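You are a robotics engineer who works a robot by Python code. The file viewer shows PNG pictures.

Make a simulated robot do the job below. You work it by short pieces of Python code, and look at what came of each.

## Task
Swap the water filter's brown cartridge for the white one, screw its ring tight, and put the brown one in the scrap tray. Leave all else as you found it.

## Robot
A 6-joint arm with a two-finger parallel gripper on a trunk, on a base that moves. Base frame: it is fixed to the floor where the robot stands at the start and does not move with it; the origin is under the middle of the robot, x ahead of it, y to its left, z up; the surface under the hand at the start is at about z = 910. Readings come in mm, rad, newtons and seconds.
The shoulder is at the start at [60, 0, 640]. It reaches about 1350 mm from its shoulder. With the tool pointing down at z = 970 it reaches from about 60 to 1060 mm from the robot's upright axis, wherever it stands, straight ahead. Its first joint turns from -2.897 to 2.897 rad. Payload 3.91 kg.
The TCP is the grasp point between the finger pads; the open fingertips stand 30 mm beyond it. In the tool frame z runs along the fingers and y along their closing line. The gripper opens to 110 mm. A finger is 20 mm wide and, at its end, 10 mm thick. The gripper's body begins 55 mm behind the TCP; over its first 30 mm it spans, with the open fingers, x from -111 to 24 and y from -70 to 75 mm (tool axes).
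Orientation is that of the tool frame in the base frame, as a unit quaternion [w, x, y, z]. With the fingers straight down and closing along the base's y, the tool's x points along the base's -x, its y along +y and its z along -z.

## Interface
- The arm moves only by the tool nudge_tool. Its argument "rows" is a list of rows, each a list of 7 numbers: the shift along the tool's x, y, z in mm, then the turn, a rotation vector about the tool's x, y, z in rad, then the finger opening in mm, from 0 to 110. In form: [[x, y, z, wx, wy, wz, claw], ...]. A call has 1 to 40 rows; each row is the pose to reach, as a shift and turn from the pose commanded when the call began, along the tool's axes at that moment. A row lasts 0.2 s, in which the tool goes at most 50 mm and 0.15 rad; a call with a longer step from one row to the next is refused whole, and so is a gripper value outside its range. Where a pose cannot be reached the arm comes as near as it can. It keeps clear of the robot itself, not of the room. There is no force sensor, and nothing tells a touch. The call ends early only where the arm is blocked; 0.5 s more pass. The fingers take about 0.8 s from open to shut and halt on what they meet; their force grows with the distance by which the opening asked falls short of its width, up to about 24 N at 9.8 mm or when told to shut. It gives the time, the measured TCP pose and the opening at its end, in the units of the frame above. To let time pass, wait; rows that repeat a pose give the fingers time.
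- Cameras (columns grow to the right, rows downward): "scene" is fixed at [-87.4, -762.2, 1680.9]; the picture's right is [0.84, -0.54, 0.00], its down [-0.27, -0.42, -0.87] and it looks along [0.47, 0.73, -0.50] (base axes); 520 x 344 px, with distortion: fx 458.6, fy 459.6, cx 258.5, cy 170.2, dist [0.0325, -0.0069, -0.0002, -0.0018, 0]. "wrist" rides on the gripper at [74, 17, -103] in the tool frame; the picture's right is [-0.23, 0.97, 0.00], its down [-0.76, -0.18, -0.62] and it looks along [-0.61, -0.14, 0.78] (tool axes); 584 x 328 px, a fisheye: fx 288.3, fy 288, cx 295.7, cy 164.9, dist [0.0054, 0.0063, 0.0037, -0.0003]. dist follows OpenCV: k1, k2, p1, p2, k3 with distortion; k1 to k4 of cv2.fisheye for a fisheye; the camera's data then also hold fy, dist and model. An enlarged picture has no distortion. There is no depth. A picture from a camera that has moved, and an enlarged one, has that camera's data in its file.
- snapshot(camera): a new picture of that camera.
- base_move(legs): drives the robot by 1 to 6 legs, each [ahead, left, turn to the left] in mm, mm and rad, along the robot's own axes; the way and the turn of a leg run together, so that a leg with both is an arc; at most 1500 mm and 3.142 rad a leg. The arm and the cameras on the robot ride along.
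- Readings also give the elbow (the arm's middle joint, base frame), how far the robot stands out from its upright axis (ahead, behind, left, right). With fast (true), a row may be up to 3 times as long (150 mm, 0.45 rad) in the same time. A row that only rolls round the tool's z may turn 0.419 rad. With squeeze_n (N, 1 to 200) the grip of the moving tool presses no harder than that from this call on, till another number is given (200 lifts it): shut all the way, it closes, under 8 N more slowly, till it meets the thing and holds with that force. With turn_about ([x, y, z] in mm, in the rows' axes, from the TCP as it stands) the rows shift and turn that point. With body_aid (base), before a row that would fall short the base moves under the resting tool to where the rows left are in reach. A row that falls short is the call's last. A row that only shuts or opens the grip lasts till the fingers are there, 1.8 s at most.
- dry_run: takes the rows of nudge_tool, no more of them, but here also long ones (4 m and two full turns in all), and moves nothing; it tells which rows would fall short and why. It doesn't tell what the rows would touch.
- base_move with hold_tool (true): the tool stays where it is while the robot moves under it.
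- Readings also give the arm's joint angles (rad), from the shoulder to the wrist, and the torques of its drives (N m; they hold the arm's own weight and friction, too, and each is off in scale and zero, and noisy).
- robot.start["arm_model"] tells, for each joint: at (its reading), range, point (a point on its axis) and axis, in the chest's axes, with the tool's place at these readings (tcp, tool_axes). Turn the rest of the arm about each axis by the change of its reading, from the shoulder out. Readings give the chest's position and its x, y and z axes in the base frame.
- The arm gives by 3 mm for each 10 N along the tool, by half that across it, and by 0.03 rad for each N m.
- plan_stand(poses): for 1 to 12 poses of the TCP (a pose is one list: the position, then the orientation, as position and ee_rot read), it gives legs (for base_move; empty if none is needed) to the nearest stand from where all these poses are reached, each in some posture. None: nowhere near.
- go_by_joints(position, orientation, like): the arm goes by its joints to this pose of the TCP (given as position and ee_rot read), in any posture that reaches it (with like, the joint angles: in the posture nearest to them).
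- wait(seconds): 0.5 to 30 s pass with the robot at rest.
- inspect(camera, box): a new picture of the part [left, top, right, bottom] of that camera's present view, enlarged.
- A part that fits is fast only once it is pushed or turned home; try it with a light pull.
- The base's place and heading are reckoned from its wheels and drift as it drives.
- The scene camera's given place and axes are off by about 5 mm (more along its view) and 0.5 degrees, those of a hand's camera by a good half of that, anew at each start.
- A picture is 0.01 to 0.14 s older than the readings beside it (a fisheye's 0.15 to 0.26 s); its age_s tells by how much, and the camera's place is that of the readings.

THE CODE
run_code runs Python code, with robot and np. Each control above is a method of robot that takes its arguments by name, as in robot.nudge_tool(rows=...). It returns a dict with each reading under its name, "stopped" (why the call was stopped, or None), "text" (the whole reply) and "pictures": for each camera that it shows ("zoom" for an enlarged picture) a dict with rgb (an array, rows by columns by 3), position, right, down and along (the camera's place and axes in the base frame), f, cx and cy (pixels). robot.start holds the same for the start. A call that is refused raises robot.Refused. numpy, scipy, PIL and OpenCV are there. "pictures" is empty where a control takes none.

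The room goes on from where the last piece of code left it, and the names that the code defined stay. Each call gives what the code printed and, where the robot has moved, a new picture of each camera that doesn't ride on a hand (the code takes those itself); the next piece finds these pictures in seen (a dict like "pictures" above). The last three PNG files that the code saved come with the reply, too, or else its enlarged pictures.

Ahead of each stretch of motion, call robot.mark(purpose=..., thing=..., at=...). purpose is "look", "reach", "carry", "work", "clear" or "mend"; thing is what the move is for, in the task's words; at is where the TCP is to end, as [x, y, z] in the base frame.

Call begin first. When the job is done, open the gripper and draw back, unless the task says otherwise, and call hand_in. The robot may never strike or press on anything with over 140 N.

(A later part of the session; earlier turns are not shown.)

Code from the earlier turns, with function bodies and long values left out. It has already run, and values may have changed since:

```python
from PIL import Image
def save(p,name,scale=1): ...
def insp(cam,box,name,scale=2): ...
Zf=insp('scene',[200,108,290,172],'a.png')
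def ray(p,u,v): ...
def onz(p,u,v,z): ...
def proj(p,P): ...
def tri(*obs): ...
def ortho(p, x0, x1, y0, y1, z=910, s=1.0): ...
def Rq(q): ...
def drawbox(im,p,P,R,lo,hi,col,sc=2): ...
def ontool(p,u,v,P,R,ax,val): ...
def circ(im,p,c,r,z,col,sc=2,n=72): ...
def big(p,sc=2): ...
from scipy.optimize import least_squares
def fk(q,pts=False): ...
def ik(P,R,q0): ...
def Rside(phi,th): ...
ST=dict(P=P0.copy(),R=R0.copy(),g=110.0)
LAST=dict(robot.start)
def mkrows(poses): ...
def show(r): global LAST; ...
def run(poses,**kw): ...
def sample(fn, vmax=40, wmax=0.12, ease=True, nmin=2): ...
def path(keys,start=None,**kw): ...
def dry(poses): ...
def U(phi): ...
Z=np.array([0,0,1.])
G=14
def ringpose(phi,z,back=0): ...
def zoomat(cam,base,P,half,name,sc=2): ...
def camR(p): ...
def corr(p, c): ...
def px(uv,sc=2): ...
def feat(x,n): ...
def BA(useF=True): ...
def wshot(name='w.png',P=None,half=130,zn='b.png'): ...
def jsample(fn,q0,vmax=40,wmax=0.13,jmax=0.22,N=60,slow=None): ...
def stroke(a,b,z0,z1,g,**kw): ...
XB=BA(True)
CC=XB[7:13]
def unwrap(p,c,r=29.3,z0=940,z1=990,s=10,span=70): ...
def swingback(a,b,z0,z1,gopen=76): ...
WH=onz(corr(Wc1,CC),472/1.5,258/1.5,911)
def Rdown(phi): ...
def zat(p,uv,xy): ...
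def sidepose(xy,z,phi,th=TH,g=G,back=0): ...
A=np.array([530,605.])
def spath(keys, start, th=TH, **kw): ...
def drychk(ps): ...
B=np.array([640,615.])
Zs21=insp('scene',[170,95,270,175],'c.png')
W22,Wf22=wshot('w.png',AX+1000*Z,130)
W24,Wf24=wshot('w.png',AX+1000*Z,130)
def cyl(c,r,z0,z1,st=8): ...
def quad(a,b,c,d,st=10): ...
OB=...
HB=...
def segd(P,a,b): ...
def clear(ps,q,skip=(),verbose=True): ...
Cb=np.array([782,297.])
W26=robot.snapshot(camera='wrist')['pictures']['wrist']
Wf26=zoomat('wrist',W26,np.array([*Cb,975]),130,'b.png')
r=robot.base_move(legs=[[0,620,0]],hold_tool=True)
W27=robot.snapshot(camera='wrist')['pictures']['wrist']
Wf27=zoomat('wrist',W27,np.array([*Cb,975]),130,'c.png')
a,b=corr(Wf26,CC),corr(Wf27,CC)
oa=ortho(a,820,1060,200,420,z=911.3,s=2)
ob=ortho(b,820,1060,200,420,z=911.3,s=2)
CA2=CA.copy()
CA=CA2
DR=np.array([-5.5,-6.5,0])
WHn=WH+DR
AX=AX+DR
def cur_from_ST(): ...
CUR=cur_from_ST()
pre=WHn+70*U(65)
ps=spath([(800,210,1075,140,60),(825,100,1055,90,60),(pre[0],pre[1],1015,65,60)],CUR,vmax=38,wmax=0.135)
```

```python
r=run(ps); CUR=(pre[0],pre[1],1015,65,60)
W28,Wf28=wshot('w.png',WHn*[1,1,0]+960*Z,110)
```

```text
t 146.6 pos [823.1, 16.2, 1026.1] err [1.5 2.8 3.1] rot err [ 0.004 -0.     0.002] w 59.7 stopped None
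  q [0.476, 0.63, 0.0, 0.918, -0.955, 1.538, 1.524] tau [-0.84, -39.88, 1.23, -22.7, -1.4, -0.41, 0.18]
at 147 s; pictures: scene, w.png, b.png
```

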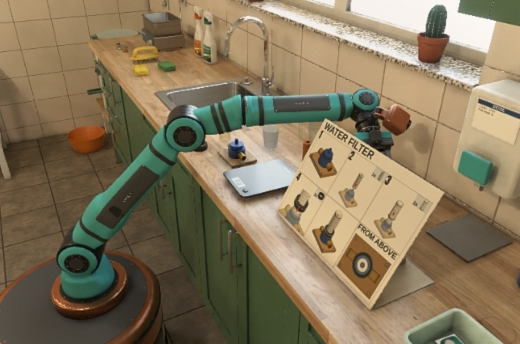

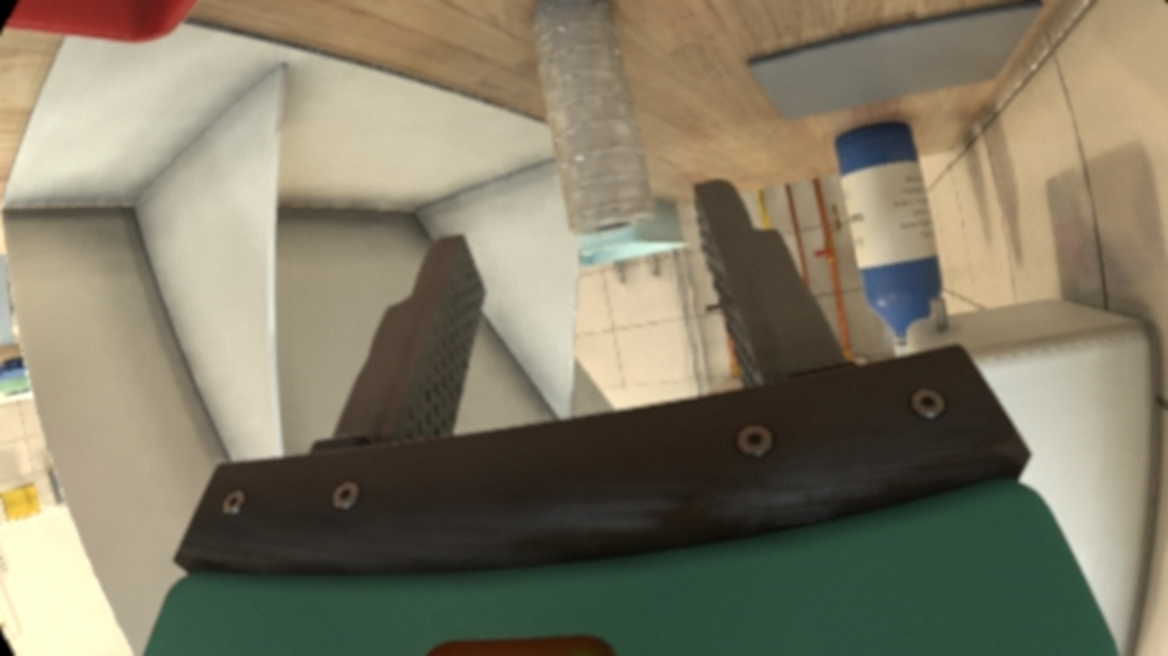

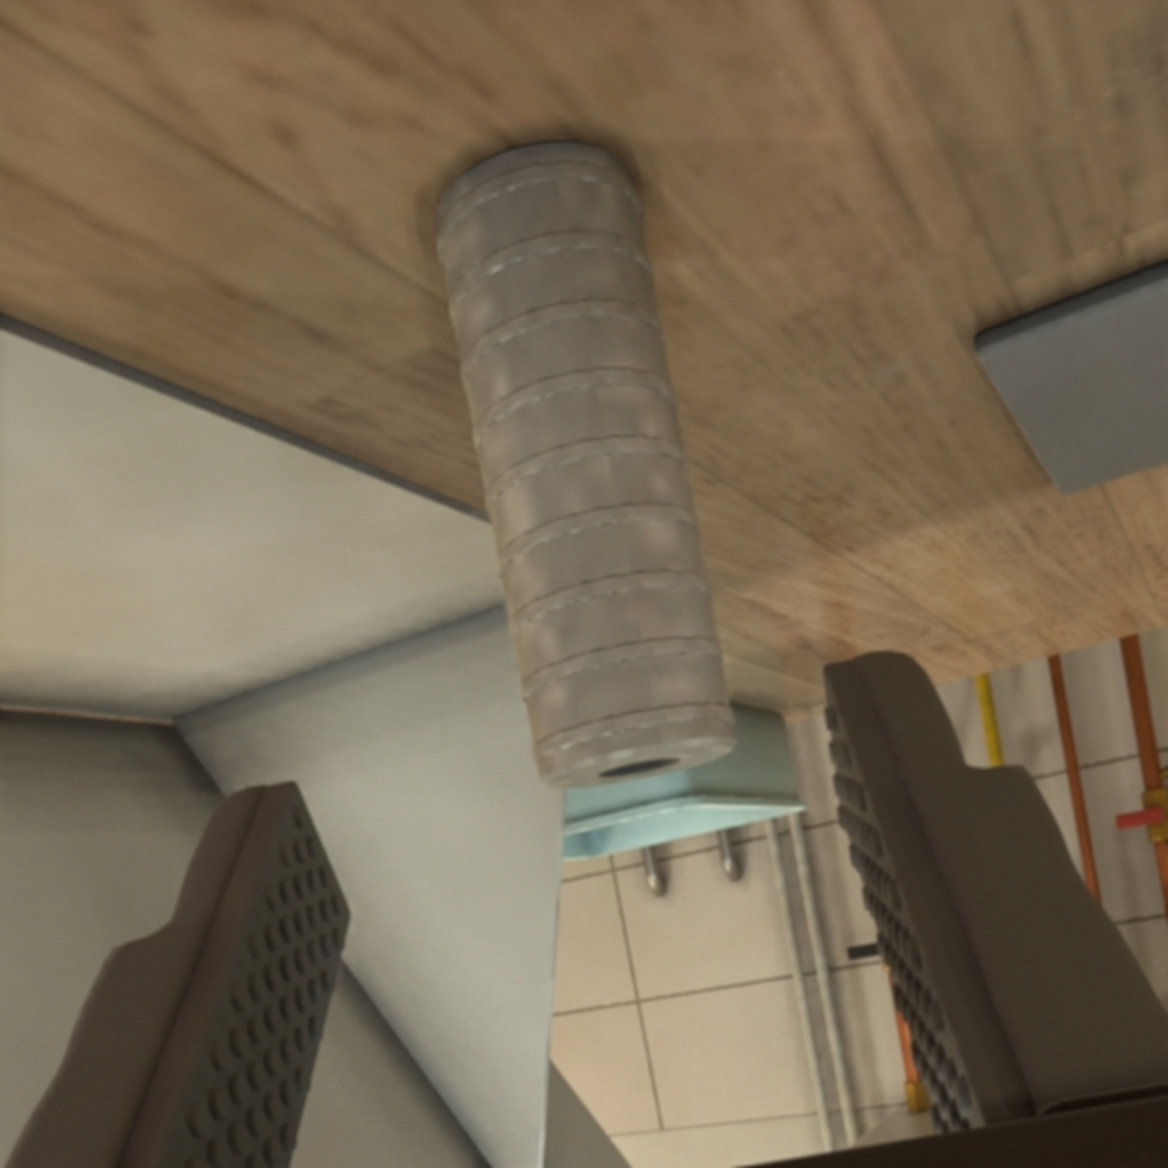

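```python
def sil_res(p,c,ax,r,uv):
    o,d=ray(p,*px(uv)); n=np.cross(d,ax); n/=np.linalg.norm(n); return abs((c-o)@n)-r
def circ_res(p,c,ax,r,uv):
    o,d=ray(p,*px(uv)); t=((c-o)@ax)/(d@ax); X=o+t*d; rad=X-c; u=rad/np.linalg.norm(rad); tg=np.cross(ax,u)
    n=np.cross(d,tg); n/=np.linalg.norm(n); return (np.linalg.norm(rad)-r)*abs(u@n)
def pt_res(p,c,uv):
    o,d=ray(p,*px(uv)); v=c-o; return v-(v@d)*d
def fitcart(p,x0,sil,bot=(),top=(),hole=None,r=15.5,L=90,zprior=None,tilt=False):
    p=corr(p,CC)
    def f(x):
        c=x[:3]; ax=np.array([x[3],x[4],1]); ax=ax/np.linalg.norm(ax)
        res=[sil_res(p,c,ax,r,u) for u in sil]+[circ_res(p,c+0.5*ax,ax,r-0.3,u) for u in bot]+[circ_res(p,c+(L-0.5)*ax,ax,r-0.5,u) for u in top]
        if hole is not None: res+=list(pt_res(p,c+L*ax,hole))
        res=list(np.array(res)/0.25)
        if zprior: res.append((c[2]-zprior)/1.5)
        res+=list(x[3:5]/(0.03 if tilt else 0.004))
        return np.array(res)
    s=least_squares(f,np.r_[x0,0,0]); print('fit',s.x,'res',s.fun.round(1)); return s.x
xb=fitcart(Wf22,[608,470,966.5],[(418,290),(470,570),(541,950),(655,260),(720,600),(782,910)],bot=[(550,206)],top=[(660,969)])
xw=fitcart(Wf28,[788,-60,911],[(437,215),(487,500),(535,750),(640,195),(692,500),(735,735)],bot=[(545,141)],hole=(639,767))
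xw=fitcart(Wf28,[788,-60,911],[(437,215),(487,500),(535,750),(640,195),(692,500),(735,735)],bot=[(545,141)],hole=(639,767),zprior=911.3)
im=big(Wf28)
for z in (xw[2],xw[2]+90): circ(im,corr(Wf28,CC),xw,15.5,z,(0,255,0))
Image.fromarray(im).save('a.png')
```

```text
fit [608.407 469.668 966.539  -0.002  -0.003] res [-1.3  0.3  2.2 -0.7 -0.   2.  -0.5 -0.4 -0.5 -0.7]
fit [793.201 -57.321 909.276  -0.002   0.003] res [ 0.3  2.   1.   1.9  0.4  1.  -1.3 -0.1 -0.1  1.1 -0.5  0.6]
fit [793.267 -57.202 909.354  -0.002   0.003] res [ 0.3  2.   0.9  1.9  0.4  1.  -1.3 -0.2 -0.1  1.3 -1.3 -0.5  0.7]
at 147 s; pictures: a.png
```

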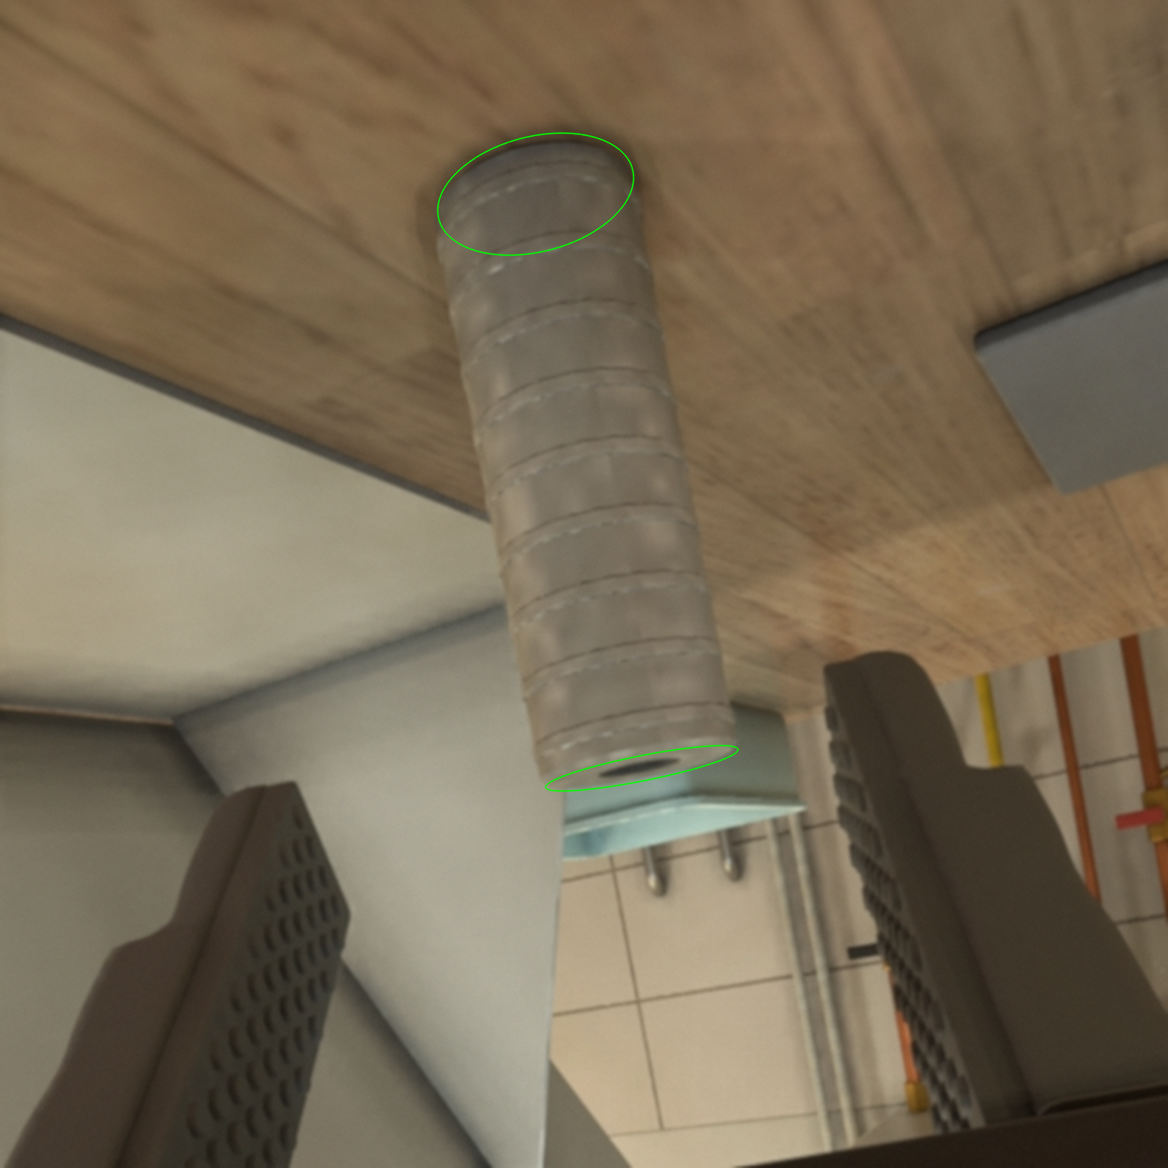

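```python
err=np.array(LAST['position'])-ST['P']; Wg=xw[:3]-err; zg=Wg[2]+65.5; print(Wg,zg)
ps=spath([(*(Wg+28*U(65))[:2],zg+14,65,56),(*Wg[:2],zg,65,52)],CUR,vmax=24)
clear(ps,LAST['joint angles'],skip=('white',)); drychk(ps)
ps+=[(ps[-1][0],ps[-1][1],0)]
robot.mark(purpose='reach',thing='white cartridge',at=list(ps[-1][0]))
r=run(ps); CUR=(*Wg[:2],zg,65,0)
W29,Wf29=wshot('w.png',Wg*[1,1,0]+(zg-30)*Z,130)
```

```text
[791.724 -59.985 906.284] 971.784179962126
{'board': (58, 'fore', 5), 'tray': (11, 'hand3', 4)} | q min [ 0.48  0.64  0.    0.92 -0.96  1.44  1.53] max [ 0.55  0.66  0.    0.96 -0.96  1.53  1.54]
6 rows; every row is in reach
t 148.9 pos [794.9, -46.8, 981.4] err [-1.7  2.8  1.6] rot err [-0.003  0.003  0.002] w 30.5 stopped None
  q [0.548, 0.644, 0.0, 0.979, -0.965, 1.436, 1.546] tau [-0.97, -40.55, 0.74, -22.27, -1.35, -0.43, 0.22]
at 149 s; pictures: scene, w.png, b.png
```

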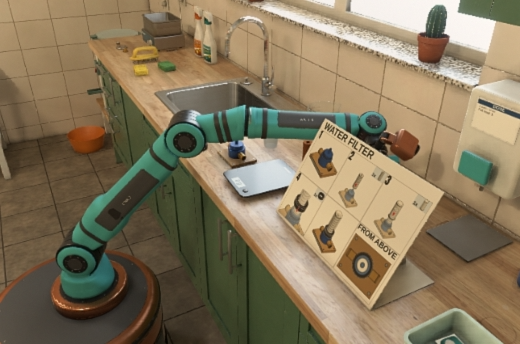

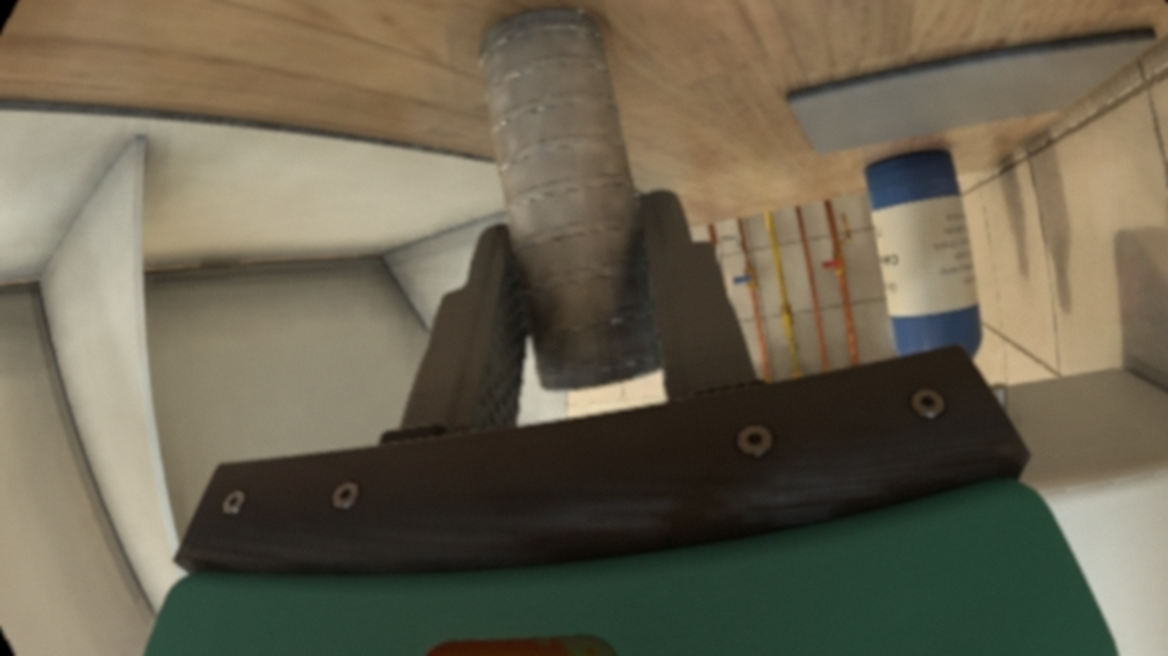

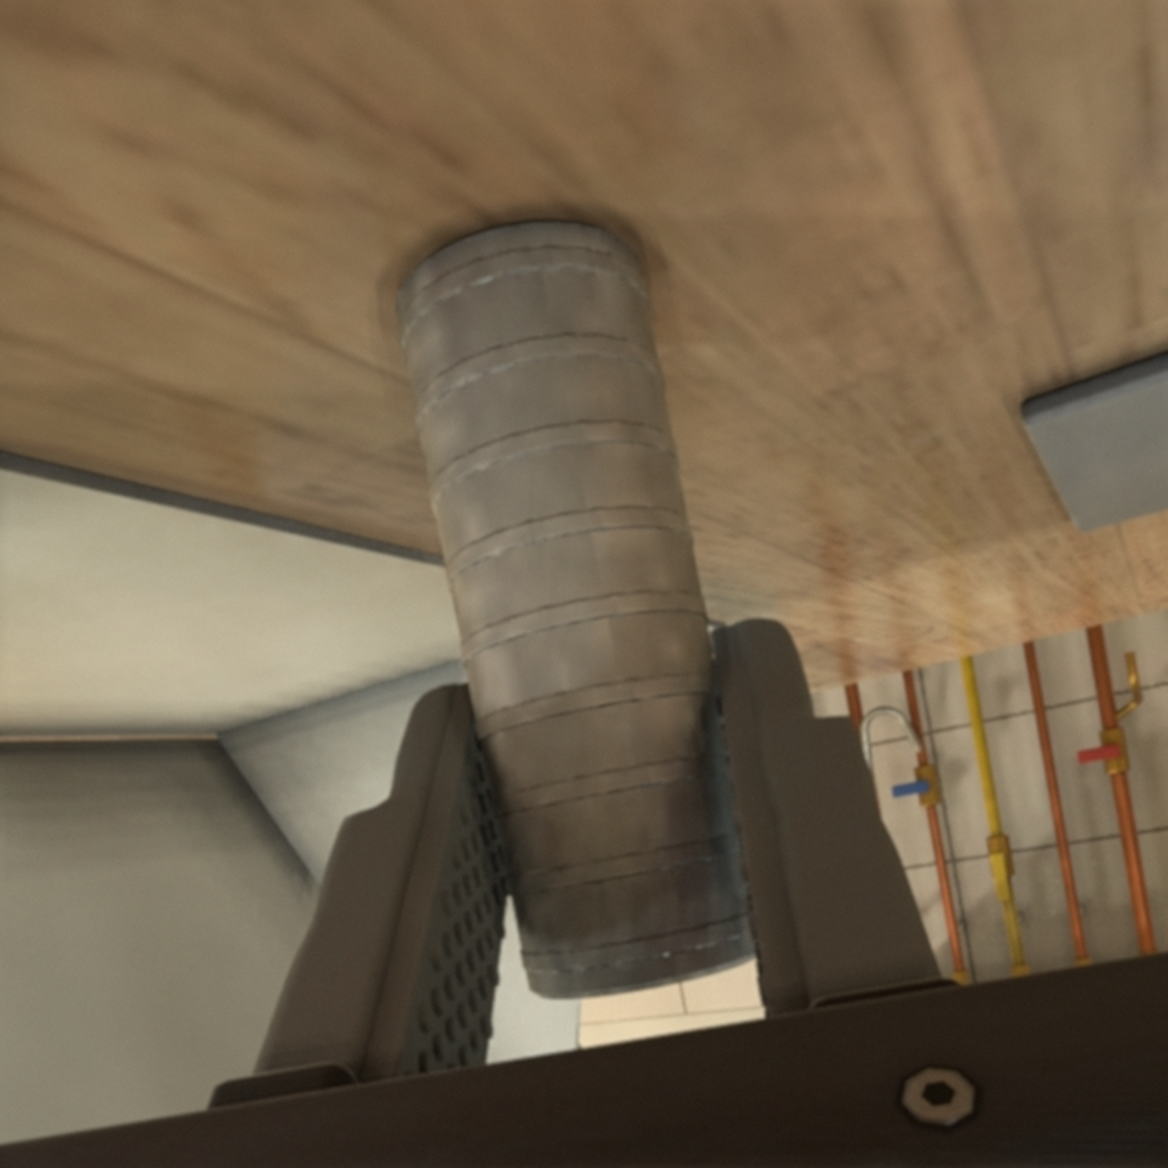

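```python
ps=spath([(795,-52,1005,65,0),(800,60,1062,72,0),(740,250,1092,100,0),(AX[0]+12,AX[1]-18,1082,123,0),(AX[0],AX[1],1064,125,0)],CUR,vmax=38,wmax=0.12)
HB.append(((-16,-16,-10),(62,16,66)))
clear(ps[3:],LAST['joint angles'],skip=('white',)); HB.pop()
print(np.array([p+G*R[:,2] for p,R,g in ps]).round())
drychk(ps)
robot.mark(purpose='carry',thing='white cartridge',at=list(sidepose(AX,1028,125)[0]))
r=run(ps); CUR=(AX[0],AX[1],1064,125,0)
W30,Wf30=wshot('w.png',AX+985*Z,130)
Zs30=insp('scene',[205,110,275,170],'c.png')
```

```text
{'jug': (35, 'hand3', 6), 'tray': (37, 'hand5', 2), 'head': (0, 'hand5', 15), 'brown': (25, 'hand5', 8)} | q min [-0.02 -0.27  0.    0.96 -0.96  1.    1.31] max [ 0.48  0.58  0.    1.98 -0.92  1.49  1.48]
[[ 793.  -58.  985.]
 [ 795.  -49. 1010.]
 [ 798.  -20. 1033.]
 [ 799.   13. 1048.]
 [ 800.   49. 1059.]
 [ 798.   84. 1068.]
 [ 791.  119. 1076.]
 [ 781.  153. 1082.]
 [ 767.  187. 1088.]
 [ 753.  220. 1091.]
 [ 738.  254. 1092.]
 [ 722.  287. 1092.]
 [ 703.  318. 1091.]
 [ 683.  349. 1090.]
 [ 662.  379. 1089.]
 [ 640.  409. 1086.]
 [ 619.  439. 1083.]
 [ 607.  457. 1072.]
 [ 603.  464. 1064.]]
19 rows; every row is in reach
t 154.1 pos [593.1, 474.8, 1073.5] err [-2.9  1.7  1.5] rot err [-0.004 -0.001 -0.006] w 30.5 stopped None
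  q [-0.023, -0.274, 0.0, 1.988, -0.939, 1.002, 1.332] tau [-1.65, -5.4, 1.02, -22.41, -1.37, -0.56, 0.14]
at 154 s; pictures: scene, w.png, b.png, c.png
```

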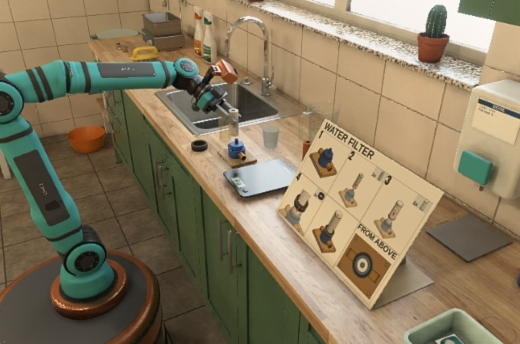

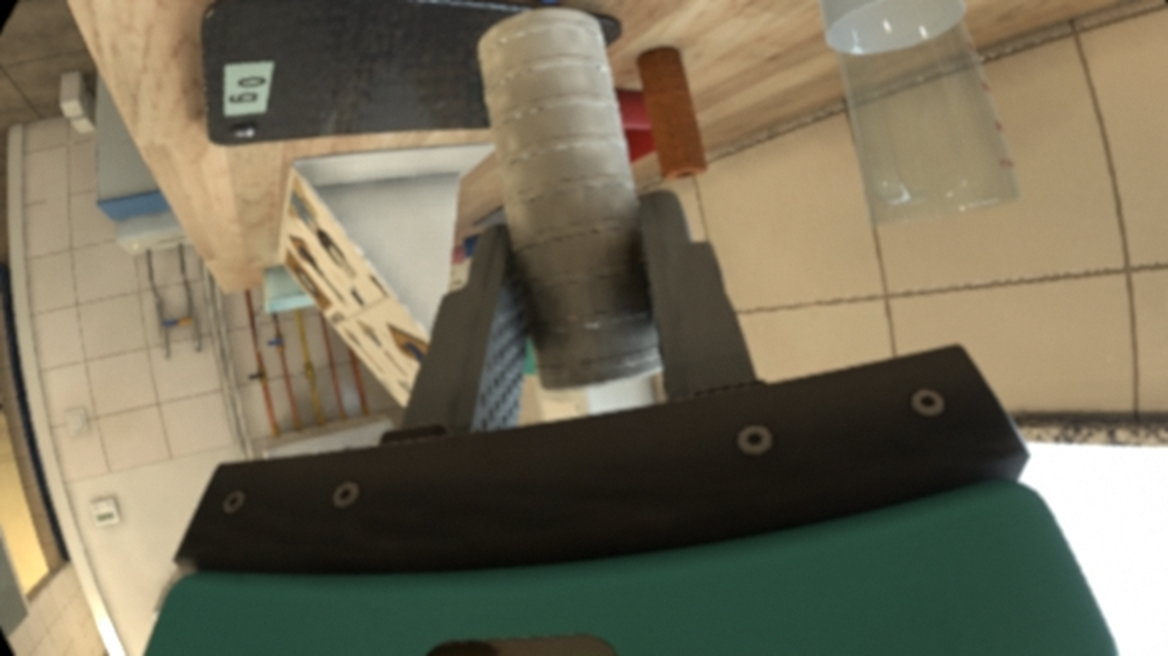

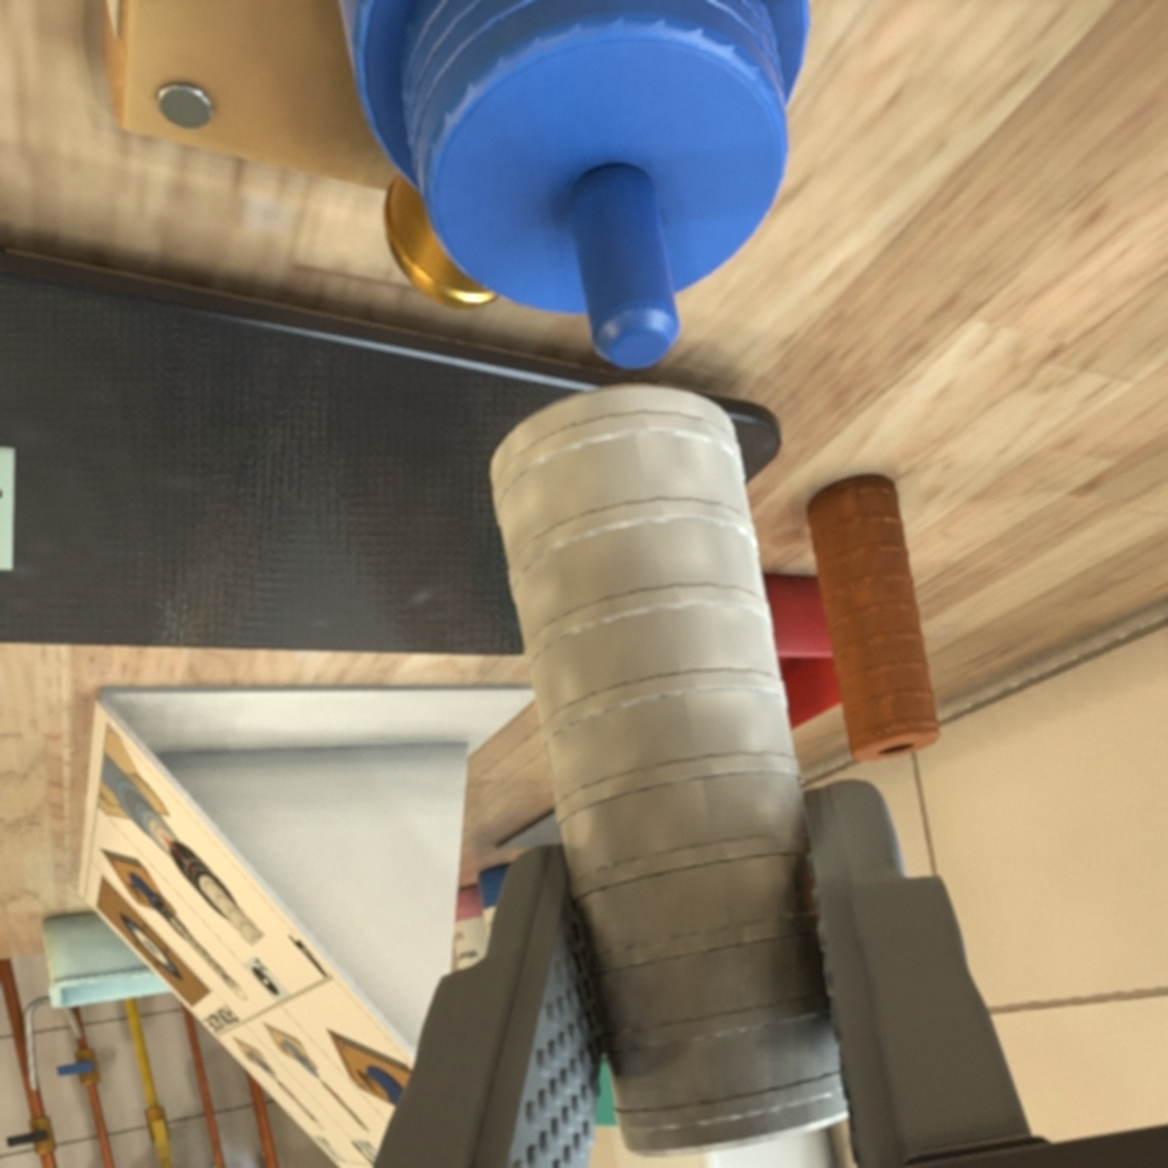

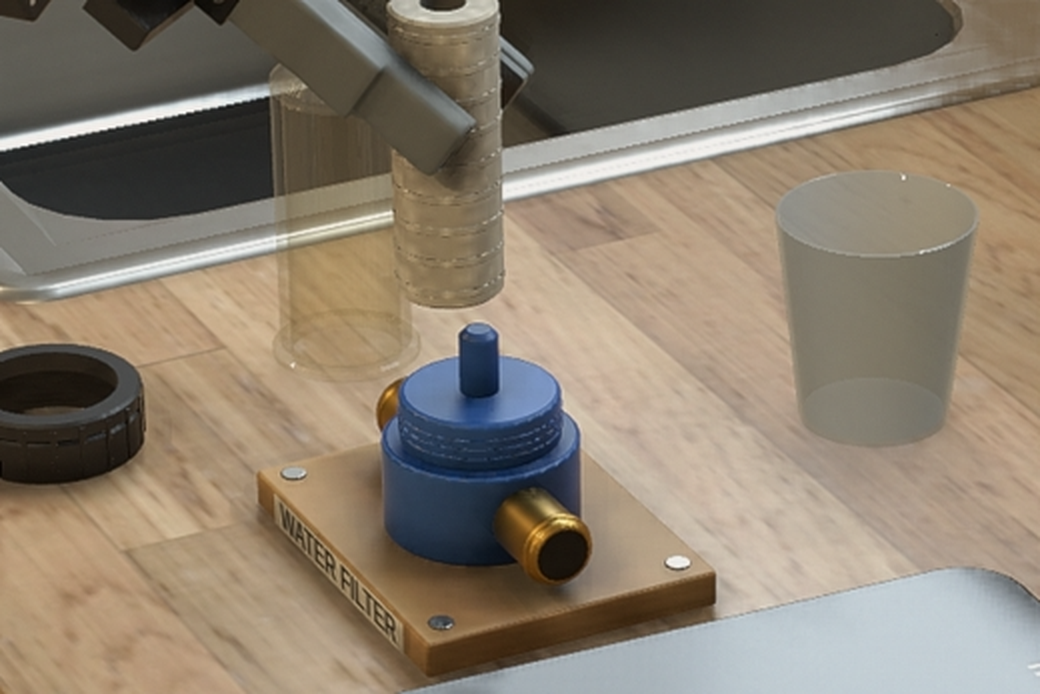

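```python
def fithead(p,x0,neck=(),tip=None,screws={},free=False,rn=24.8,hs=20.0,sp=()):
    p=corr(p,CC)
    def f(x):
        c=x[:3]; r=x[3] if free else rn; h=x[4] if free else hs
        res=[circ_res(p,c-0.5*Z,Z,r,u)/0.25 for u in neck]+[sil_res(p,c,Z,5.5,u)/0.3 for u in sp]
        if tip is not None: res+=list(pt_res(p,c+h*Z,tip)/0.25)
        for n,u in screws.items():
            res+=list(pt_res(p,feat(np.r_[c[0],c[1],c[2]-43.8,XB[3]-0.003,XB[4:7]],n),u)/0.5)
        res+=[(c[2]-x0[2])/(0.3 if free else 1.5),(x[3]-rn)/2,(x[4]-hs)/2]
        return np.array(res)
    s=least_squares(f,np.r_[x0,rn,hs]); print('head',s.x,'res',s.fun.round(1)); return s.x
h24=fithead(Wf24,[608,470,966.5],neck=[(368,50),(400,145),(480,208),(680,172),(735,85)],tip=(593,240),screws={'fl':(781,47)},free=True)
NECK=[(421,185),(455,262),(540,308),(720,265),(775,195),(788,140)]
h30=fithead(Wf30,[603,464,966.5],neck=NECK,tip=(637,348),screws={'nr':(185,105)},free=True)
h30=fithead(Wf30,[603,464,966.5],neck=NECK,tip=(637,348),screws={'nr':(185,105)},rn=h24[3],hs=h24[4])
c30=fitcart(Wf30,[600,465,1003],[(491,470),(540,700),(612,1080),(737,435),(783,690),(848,1100)],bot=[(630,383)],top=[(730,1149)],tilt=True)
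c24=fitcart(Wf24,[608,470,1011],[(500,440),(548,700),(625,1075),(738,405),(790,670)],bot=[(640,354)],top=[(730,1114)],tilt=True)
print('brown vs head',c24[:3]-h24[:3],'white vs head',c30[:3]-h30[:3])
im=big(Wf30); q=corr(Wf30,CC)
circ(im,q,h30,h30[3],h30[2],(0,255,0)); circ(im,q,h30,3.3,h30[2]+h30[4],(0,255,0)); circ(im,q,c30,15.5,c30[2],(255,0,0)); circ(im,q,c30,6.5,c30[2],(255,0,0))
Image.fromarray(im).save('a.png')
print('scene lateral check:',onz(Zs30,*px((449,285)),1003)-onz(Zs30,*px((478,330)),986.5), Zs30['right'])
```

```text
head [607.215 470.969 966.479  23.565  19.781] res [ 1.2 -1.3  0.2  0.7 -0.7  0.1 -0.5  0.  -0.9  0.3 -0.9 -0.1 -0.6 -0.1]
head [607.275 464.158 966.413  23.926  20.04 ] res [ 0.7 -0.9  0.1  0.1 -0.7  0.5  0.3  0.1 -0.  -1.   0.7 -1.  -0.3 -0.4  0. ]
head [606.777 465.062 967.296  23.565  19.781] res [ 1.6 -0.4  0.1  0.2 -0.4  1.1  0.3  0.1  0.  -1.6  0.5 -0.9  0.5  0.   0. ]
fit [ 599.732  466.894 1001.11     0.013   -0.043] res [ 1.7 -0.7 -0.2  0.3  1.6 -1.  -0.3 -0.3  0.4 -1.4]
fit [ 607.86   470.04  1009.456   -0.016   -0.001] res [-0.1  1.5 -0.2  0.3  1.  -0.5 -0.4 -0.5 -0. ]
brown vs head [ 0.645 -0.929 42.977] white vs head [-7.046  1.832 33.814]
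scene lateral check: [-8.693  1.199 16.5  ] [ 0.841 -0.54   0.   ]
at 154 s; pictures: a.png
```

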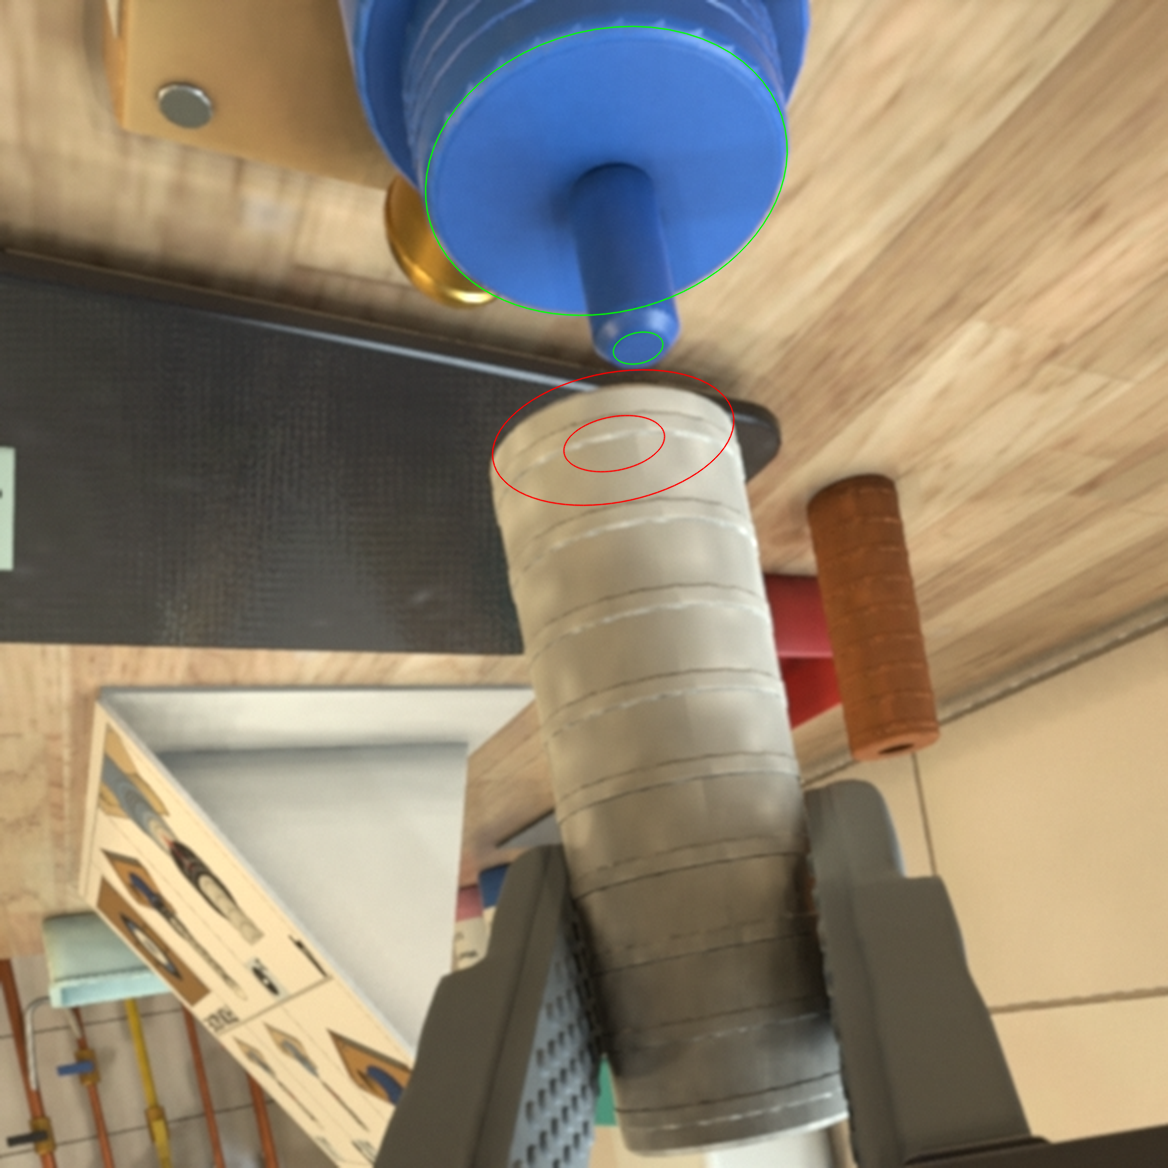

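```python
AXw=AX+np.array([7.6,-2.7,0])
ps=spath([(AXw[0]-1,AXw[1]+0.4,1059,125,0),(*AXw[:2],1054,125,0)],CUR,vmax=8)
r=run(ps); CUR=(*AXw[:2],1054,125,0)
W31,Wf31=wshot(None,AX+985*Z,130)
Zs31=insp('scene',[215,115,260,160],'c.png')
```

```text
t 155.3 pos [602.9, 472.4, 1062.7] err [-0.7  2.   0.7] rot err [-0.004 -0.001 -0.006] w 30.5 stopped None
  q [-0.017, -0.257, 0.0, 1.991, -0.948, 0.986, 1.349] tau [-1.09, -5.7, 0.63, -23.12, -1.18, -0.65, 0.12]
at 155 s; pictures: scene, b.png, c.png
```

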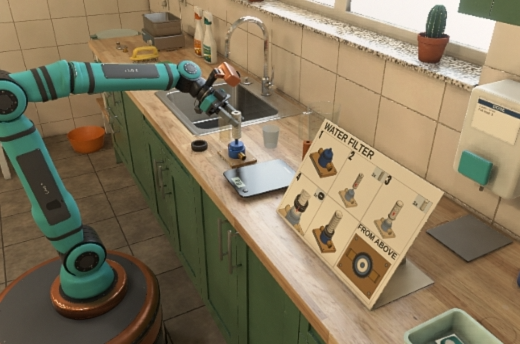

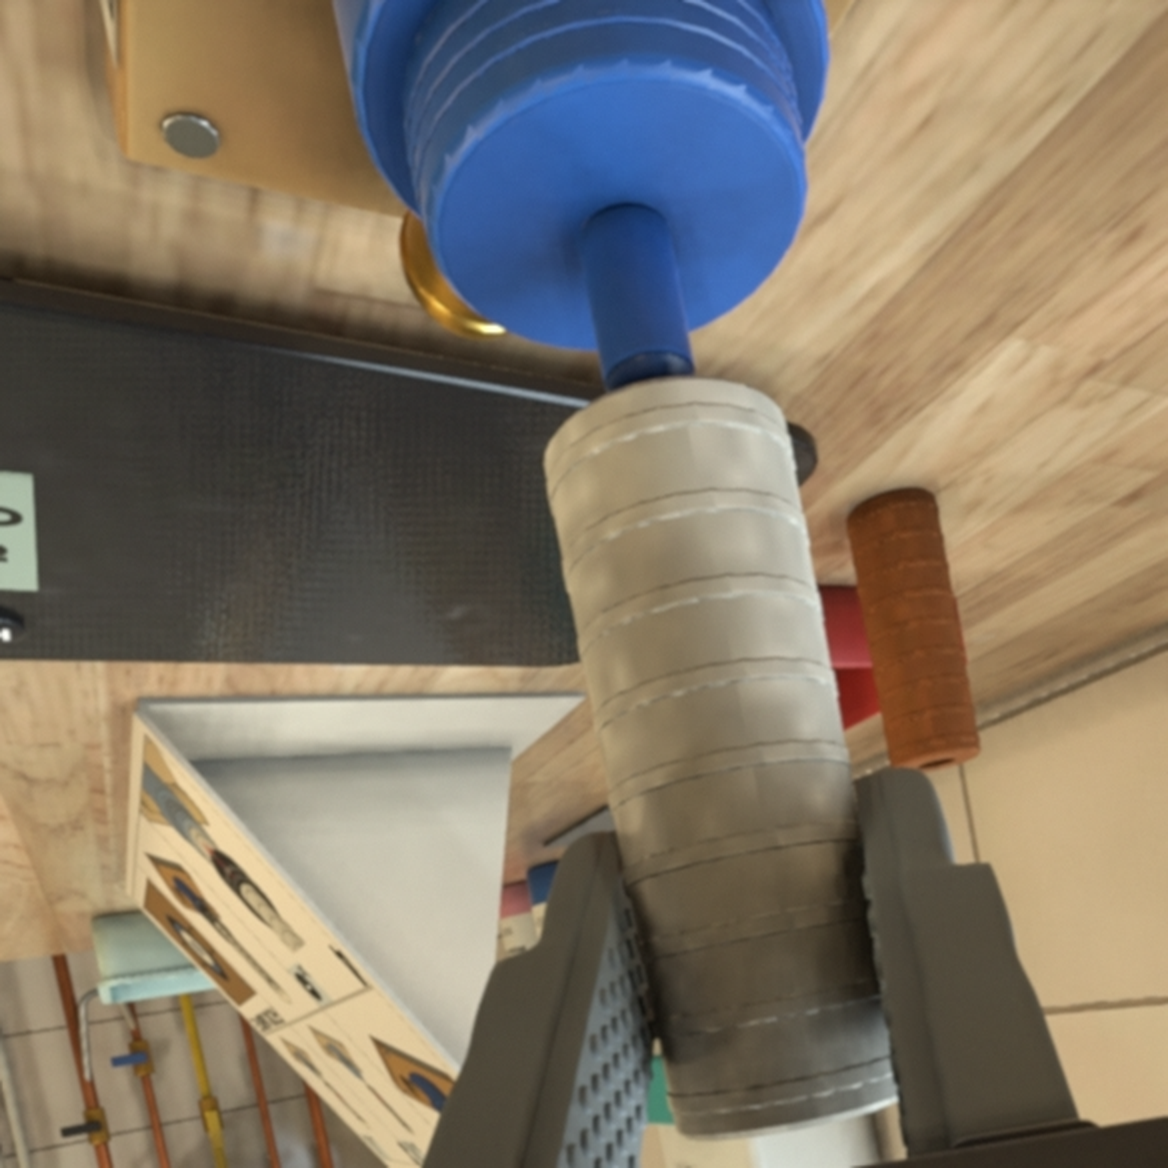

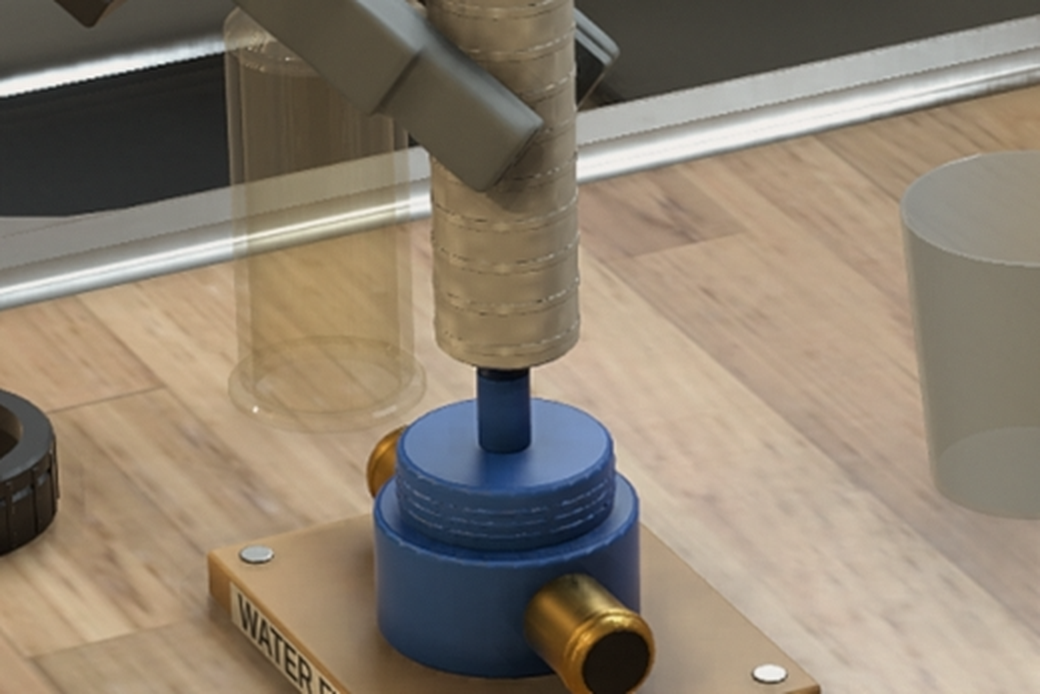

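```python
h22=fithead(Wf22,[608,470,966.5],neck=[(343,275),(360,318),(400,345),(690,283),(712,248),(717,215)],rn=23.7,hs=20,screws={'fr':(87,147)})
print('brown in its seat vs head',xb[:3]-h22[:3])
AXw=AXw+np.array([-1.1,0,0])
ps=[(*sidepose(AXw,z,125),0) for z in (1052,1048,1043,1037,1031,1027,1024.5)]
robot.mark(purpose='work',thing='white cartridge',at=list(ps[-1][0]))
r=run(ps); CUR=(*AXw[:2],1024.5,125,0)
W32,Wf32=wshot(None,AX+995*Z,130)
Zs32=insp('scene',[205,110,275,170],'c.png')
```

```text
head [608.047 469.438 966.711  23.7    20.   ] res [ 1.3  0.3 -0.4 -0.6 -0.1  1.3 -1.6 -1.2 -2.1  0.1  0.   0. ]
brown in its seat vs head [ 0.36   0.23  -0.172]
t 157.0 pos [602.2, 473.3, 1038.0] err [-0.3  2.9  5.5] rot err [-0.008 -0.006 -0.004] w 30.5 stopped None
  q [-0.019, -0.255, 0.0, 2.039, -0.983, 0.956, 1.405] tau [-1.45, -1.73, 0.74, -14.76, 1.12, -0.03, 0.11]
at 157 s; pictures: scene, b.png, c.png
```

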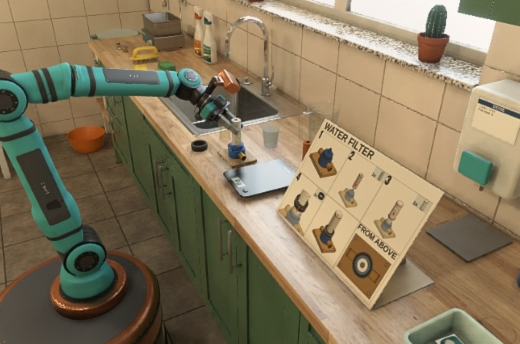

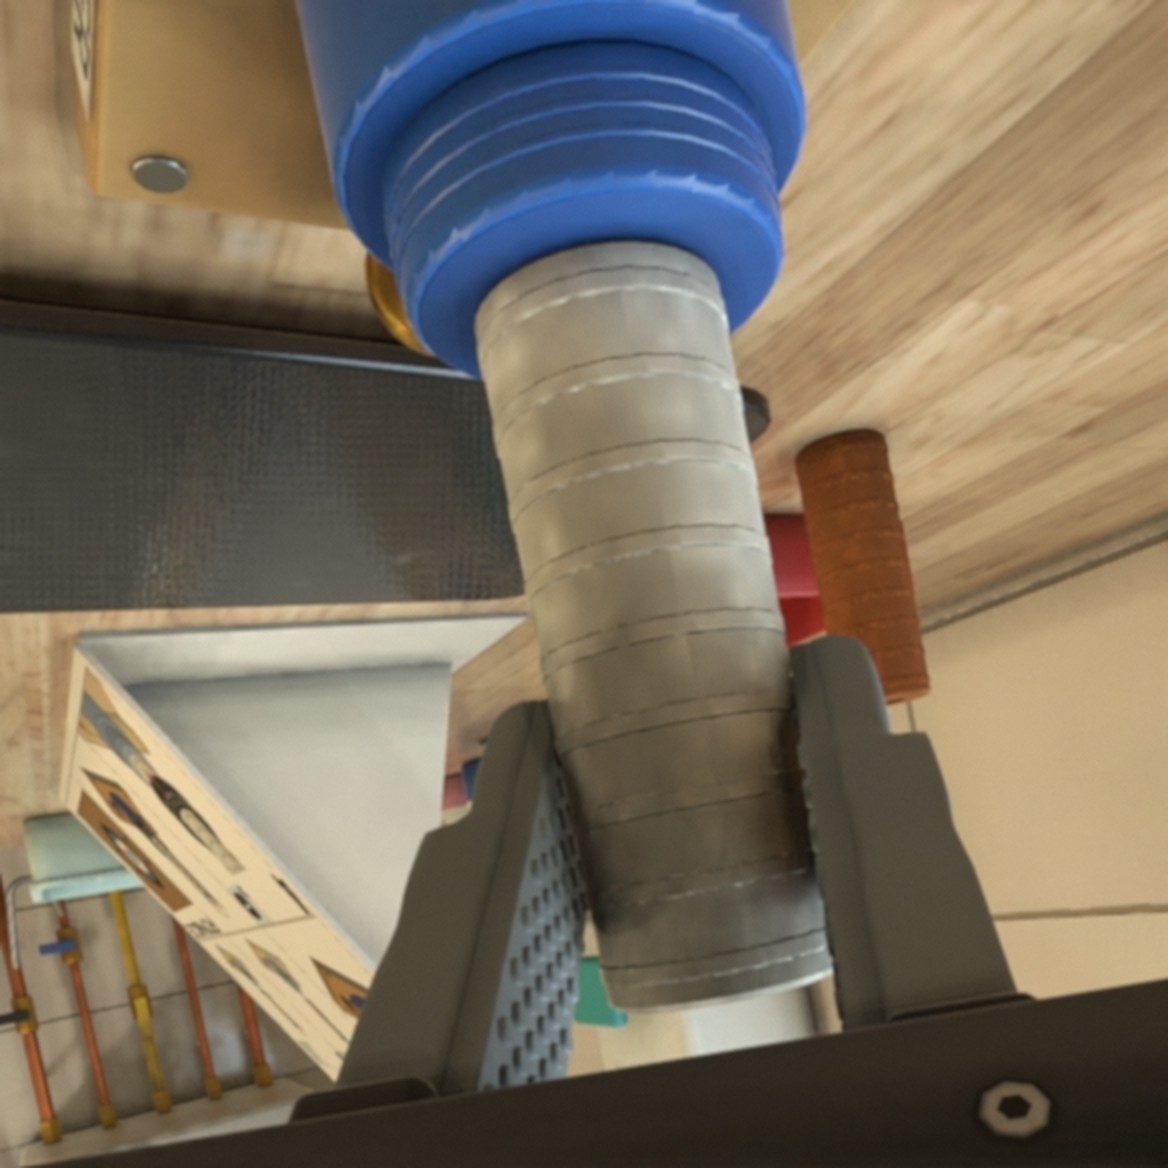

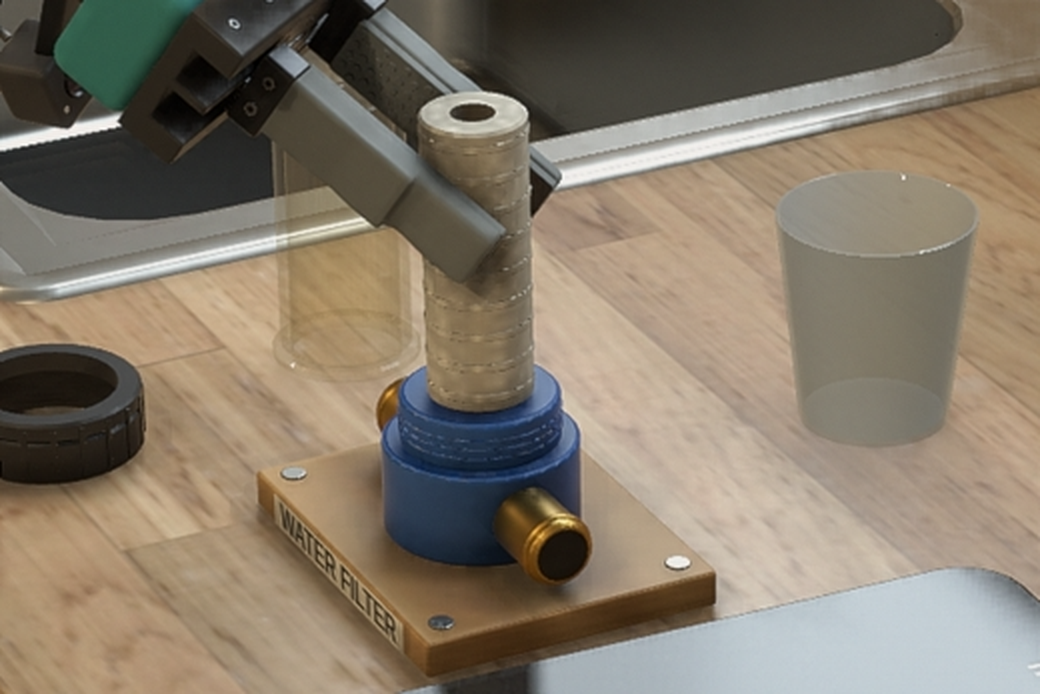

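```python
print('brown top',zat(Zf,px((421,125)),(609,462)),zat(Zs21,px((657,213)),(609,462)),'white top',zat(Zs32,px((472,111)),(609,462)))
ps=[(*sidepose(AXw,z,125),0) for z in (1028,1031.5)]
r=run(ps); CUR=(*AXw[:2],1031.5,125,0)
W33,Wf33=wshot(None,AX+995*Z,130)
Zs33=insp('scene',[205,110,275,170],'c.png')
```

```text
brown top [ 609.272  461.845 1060.154] [ 609.001  462.    1059.946] white top [ 609.053  461.97  1059.867]
t 157.9 pos [601.8, 473.6, 1041.1] err [-0.7  3.2  1.6] rot err [-0.004 -0.001 -0.003] w 30.5 stopped None
  q [-0.017, -0.255, 0.0, 2.032, -0.972, 0.962, 1.391] tau [-1.19, -6.22, 0.76, -22.84, -1.27, -0.69, 0.19]
at 158 s; pictures: scene, b.png, c.png
```

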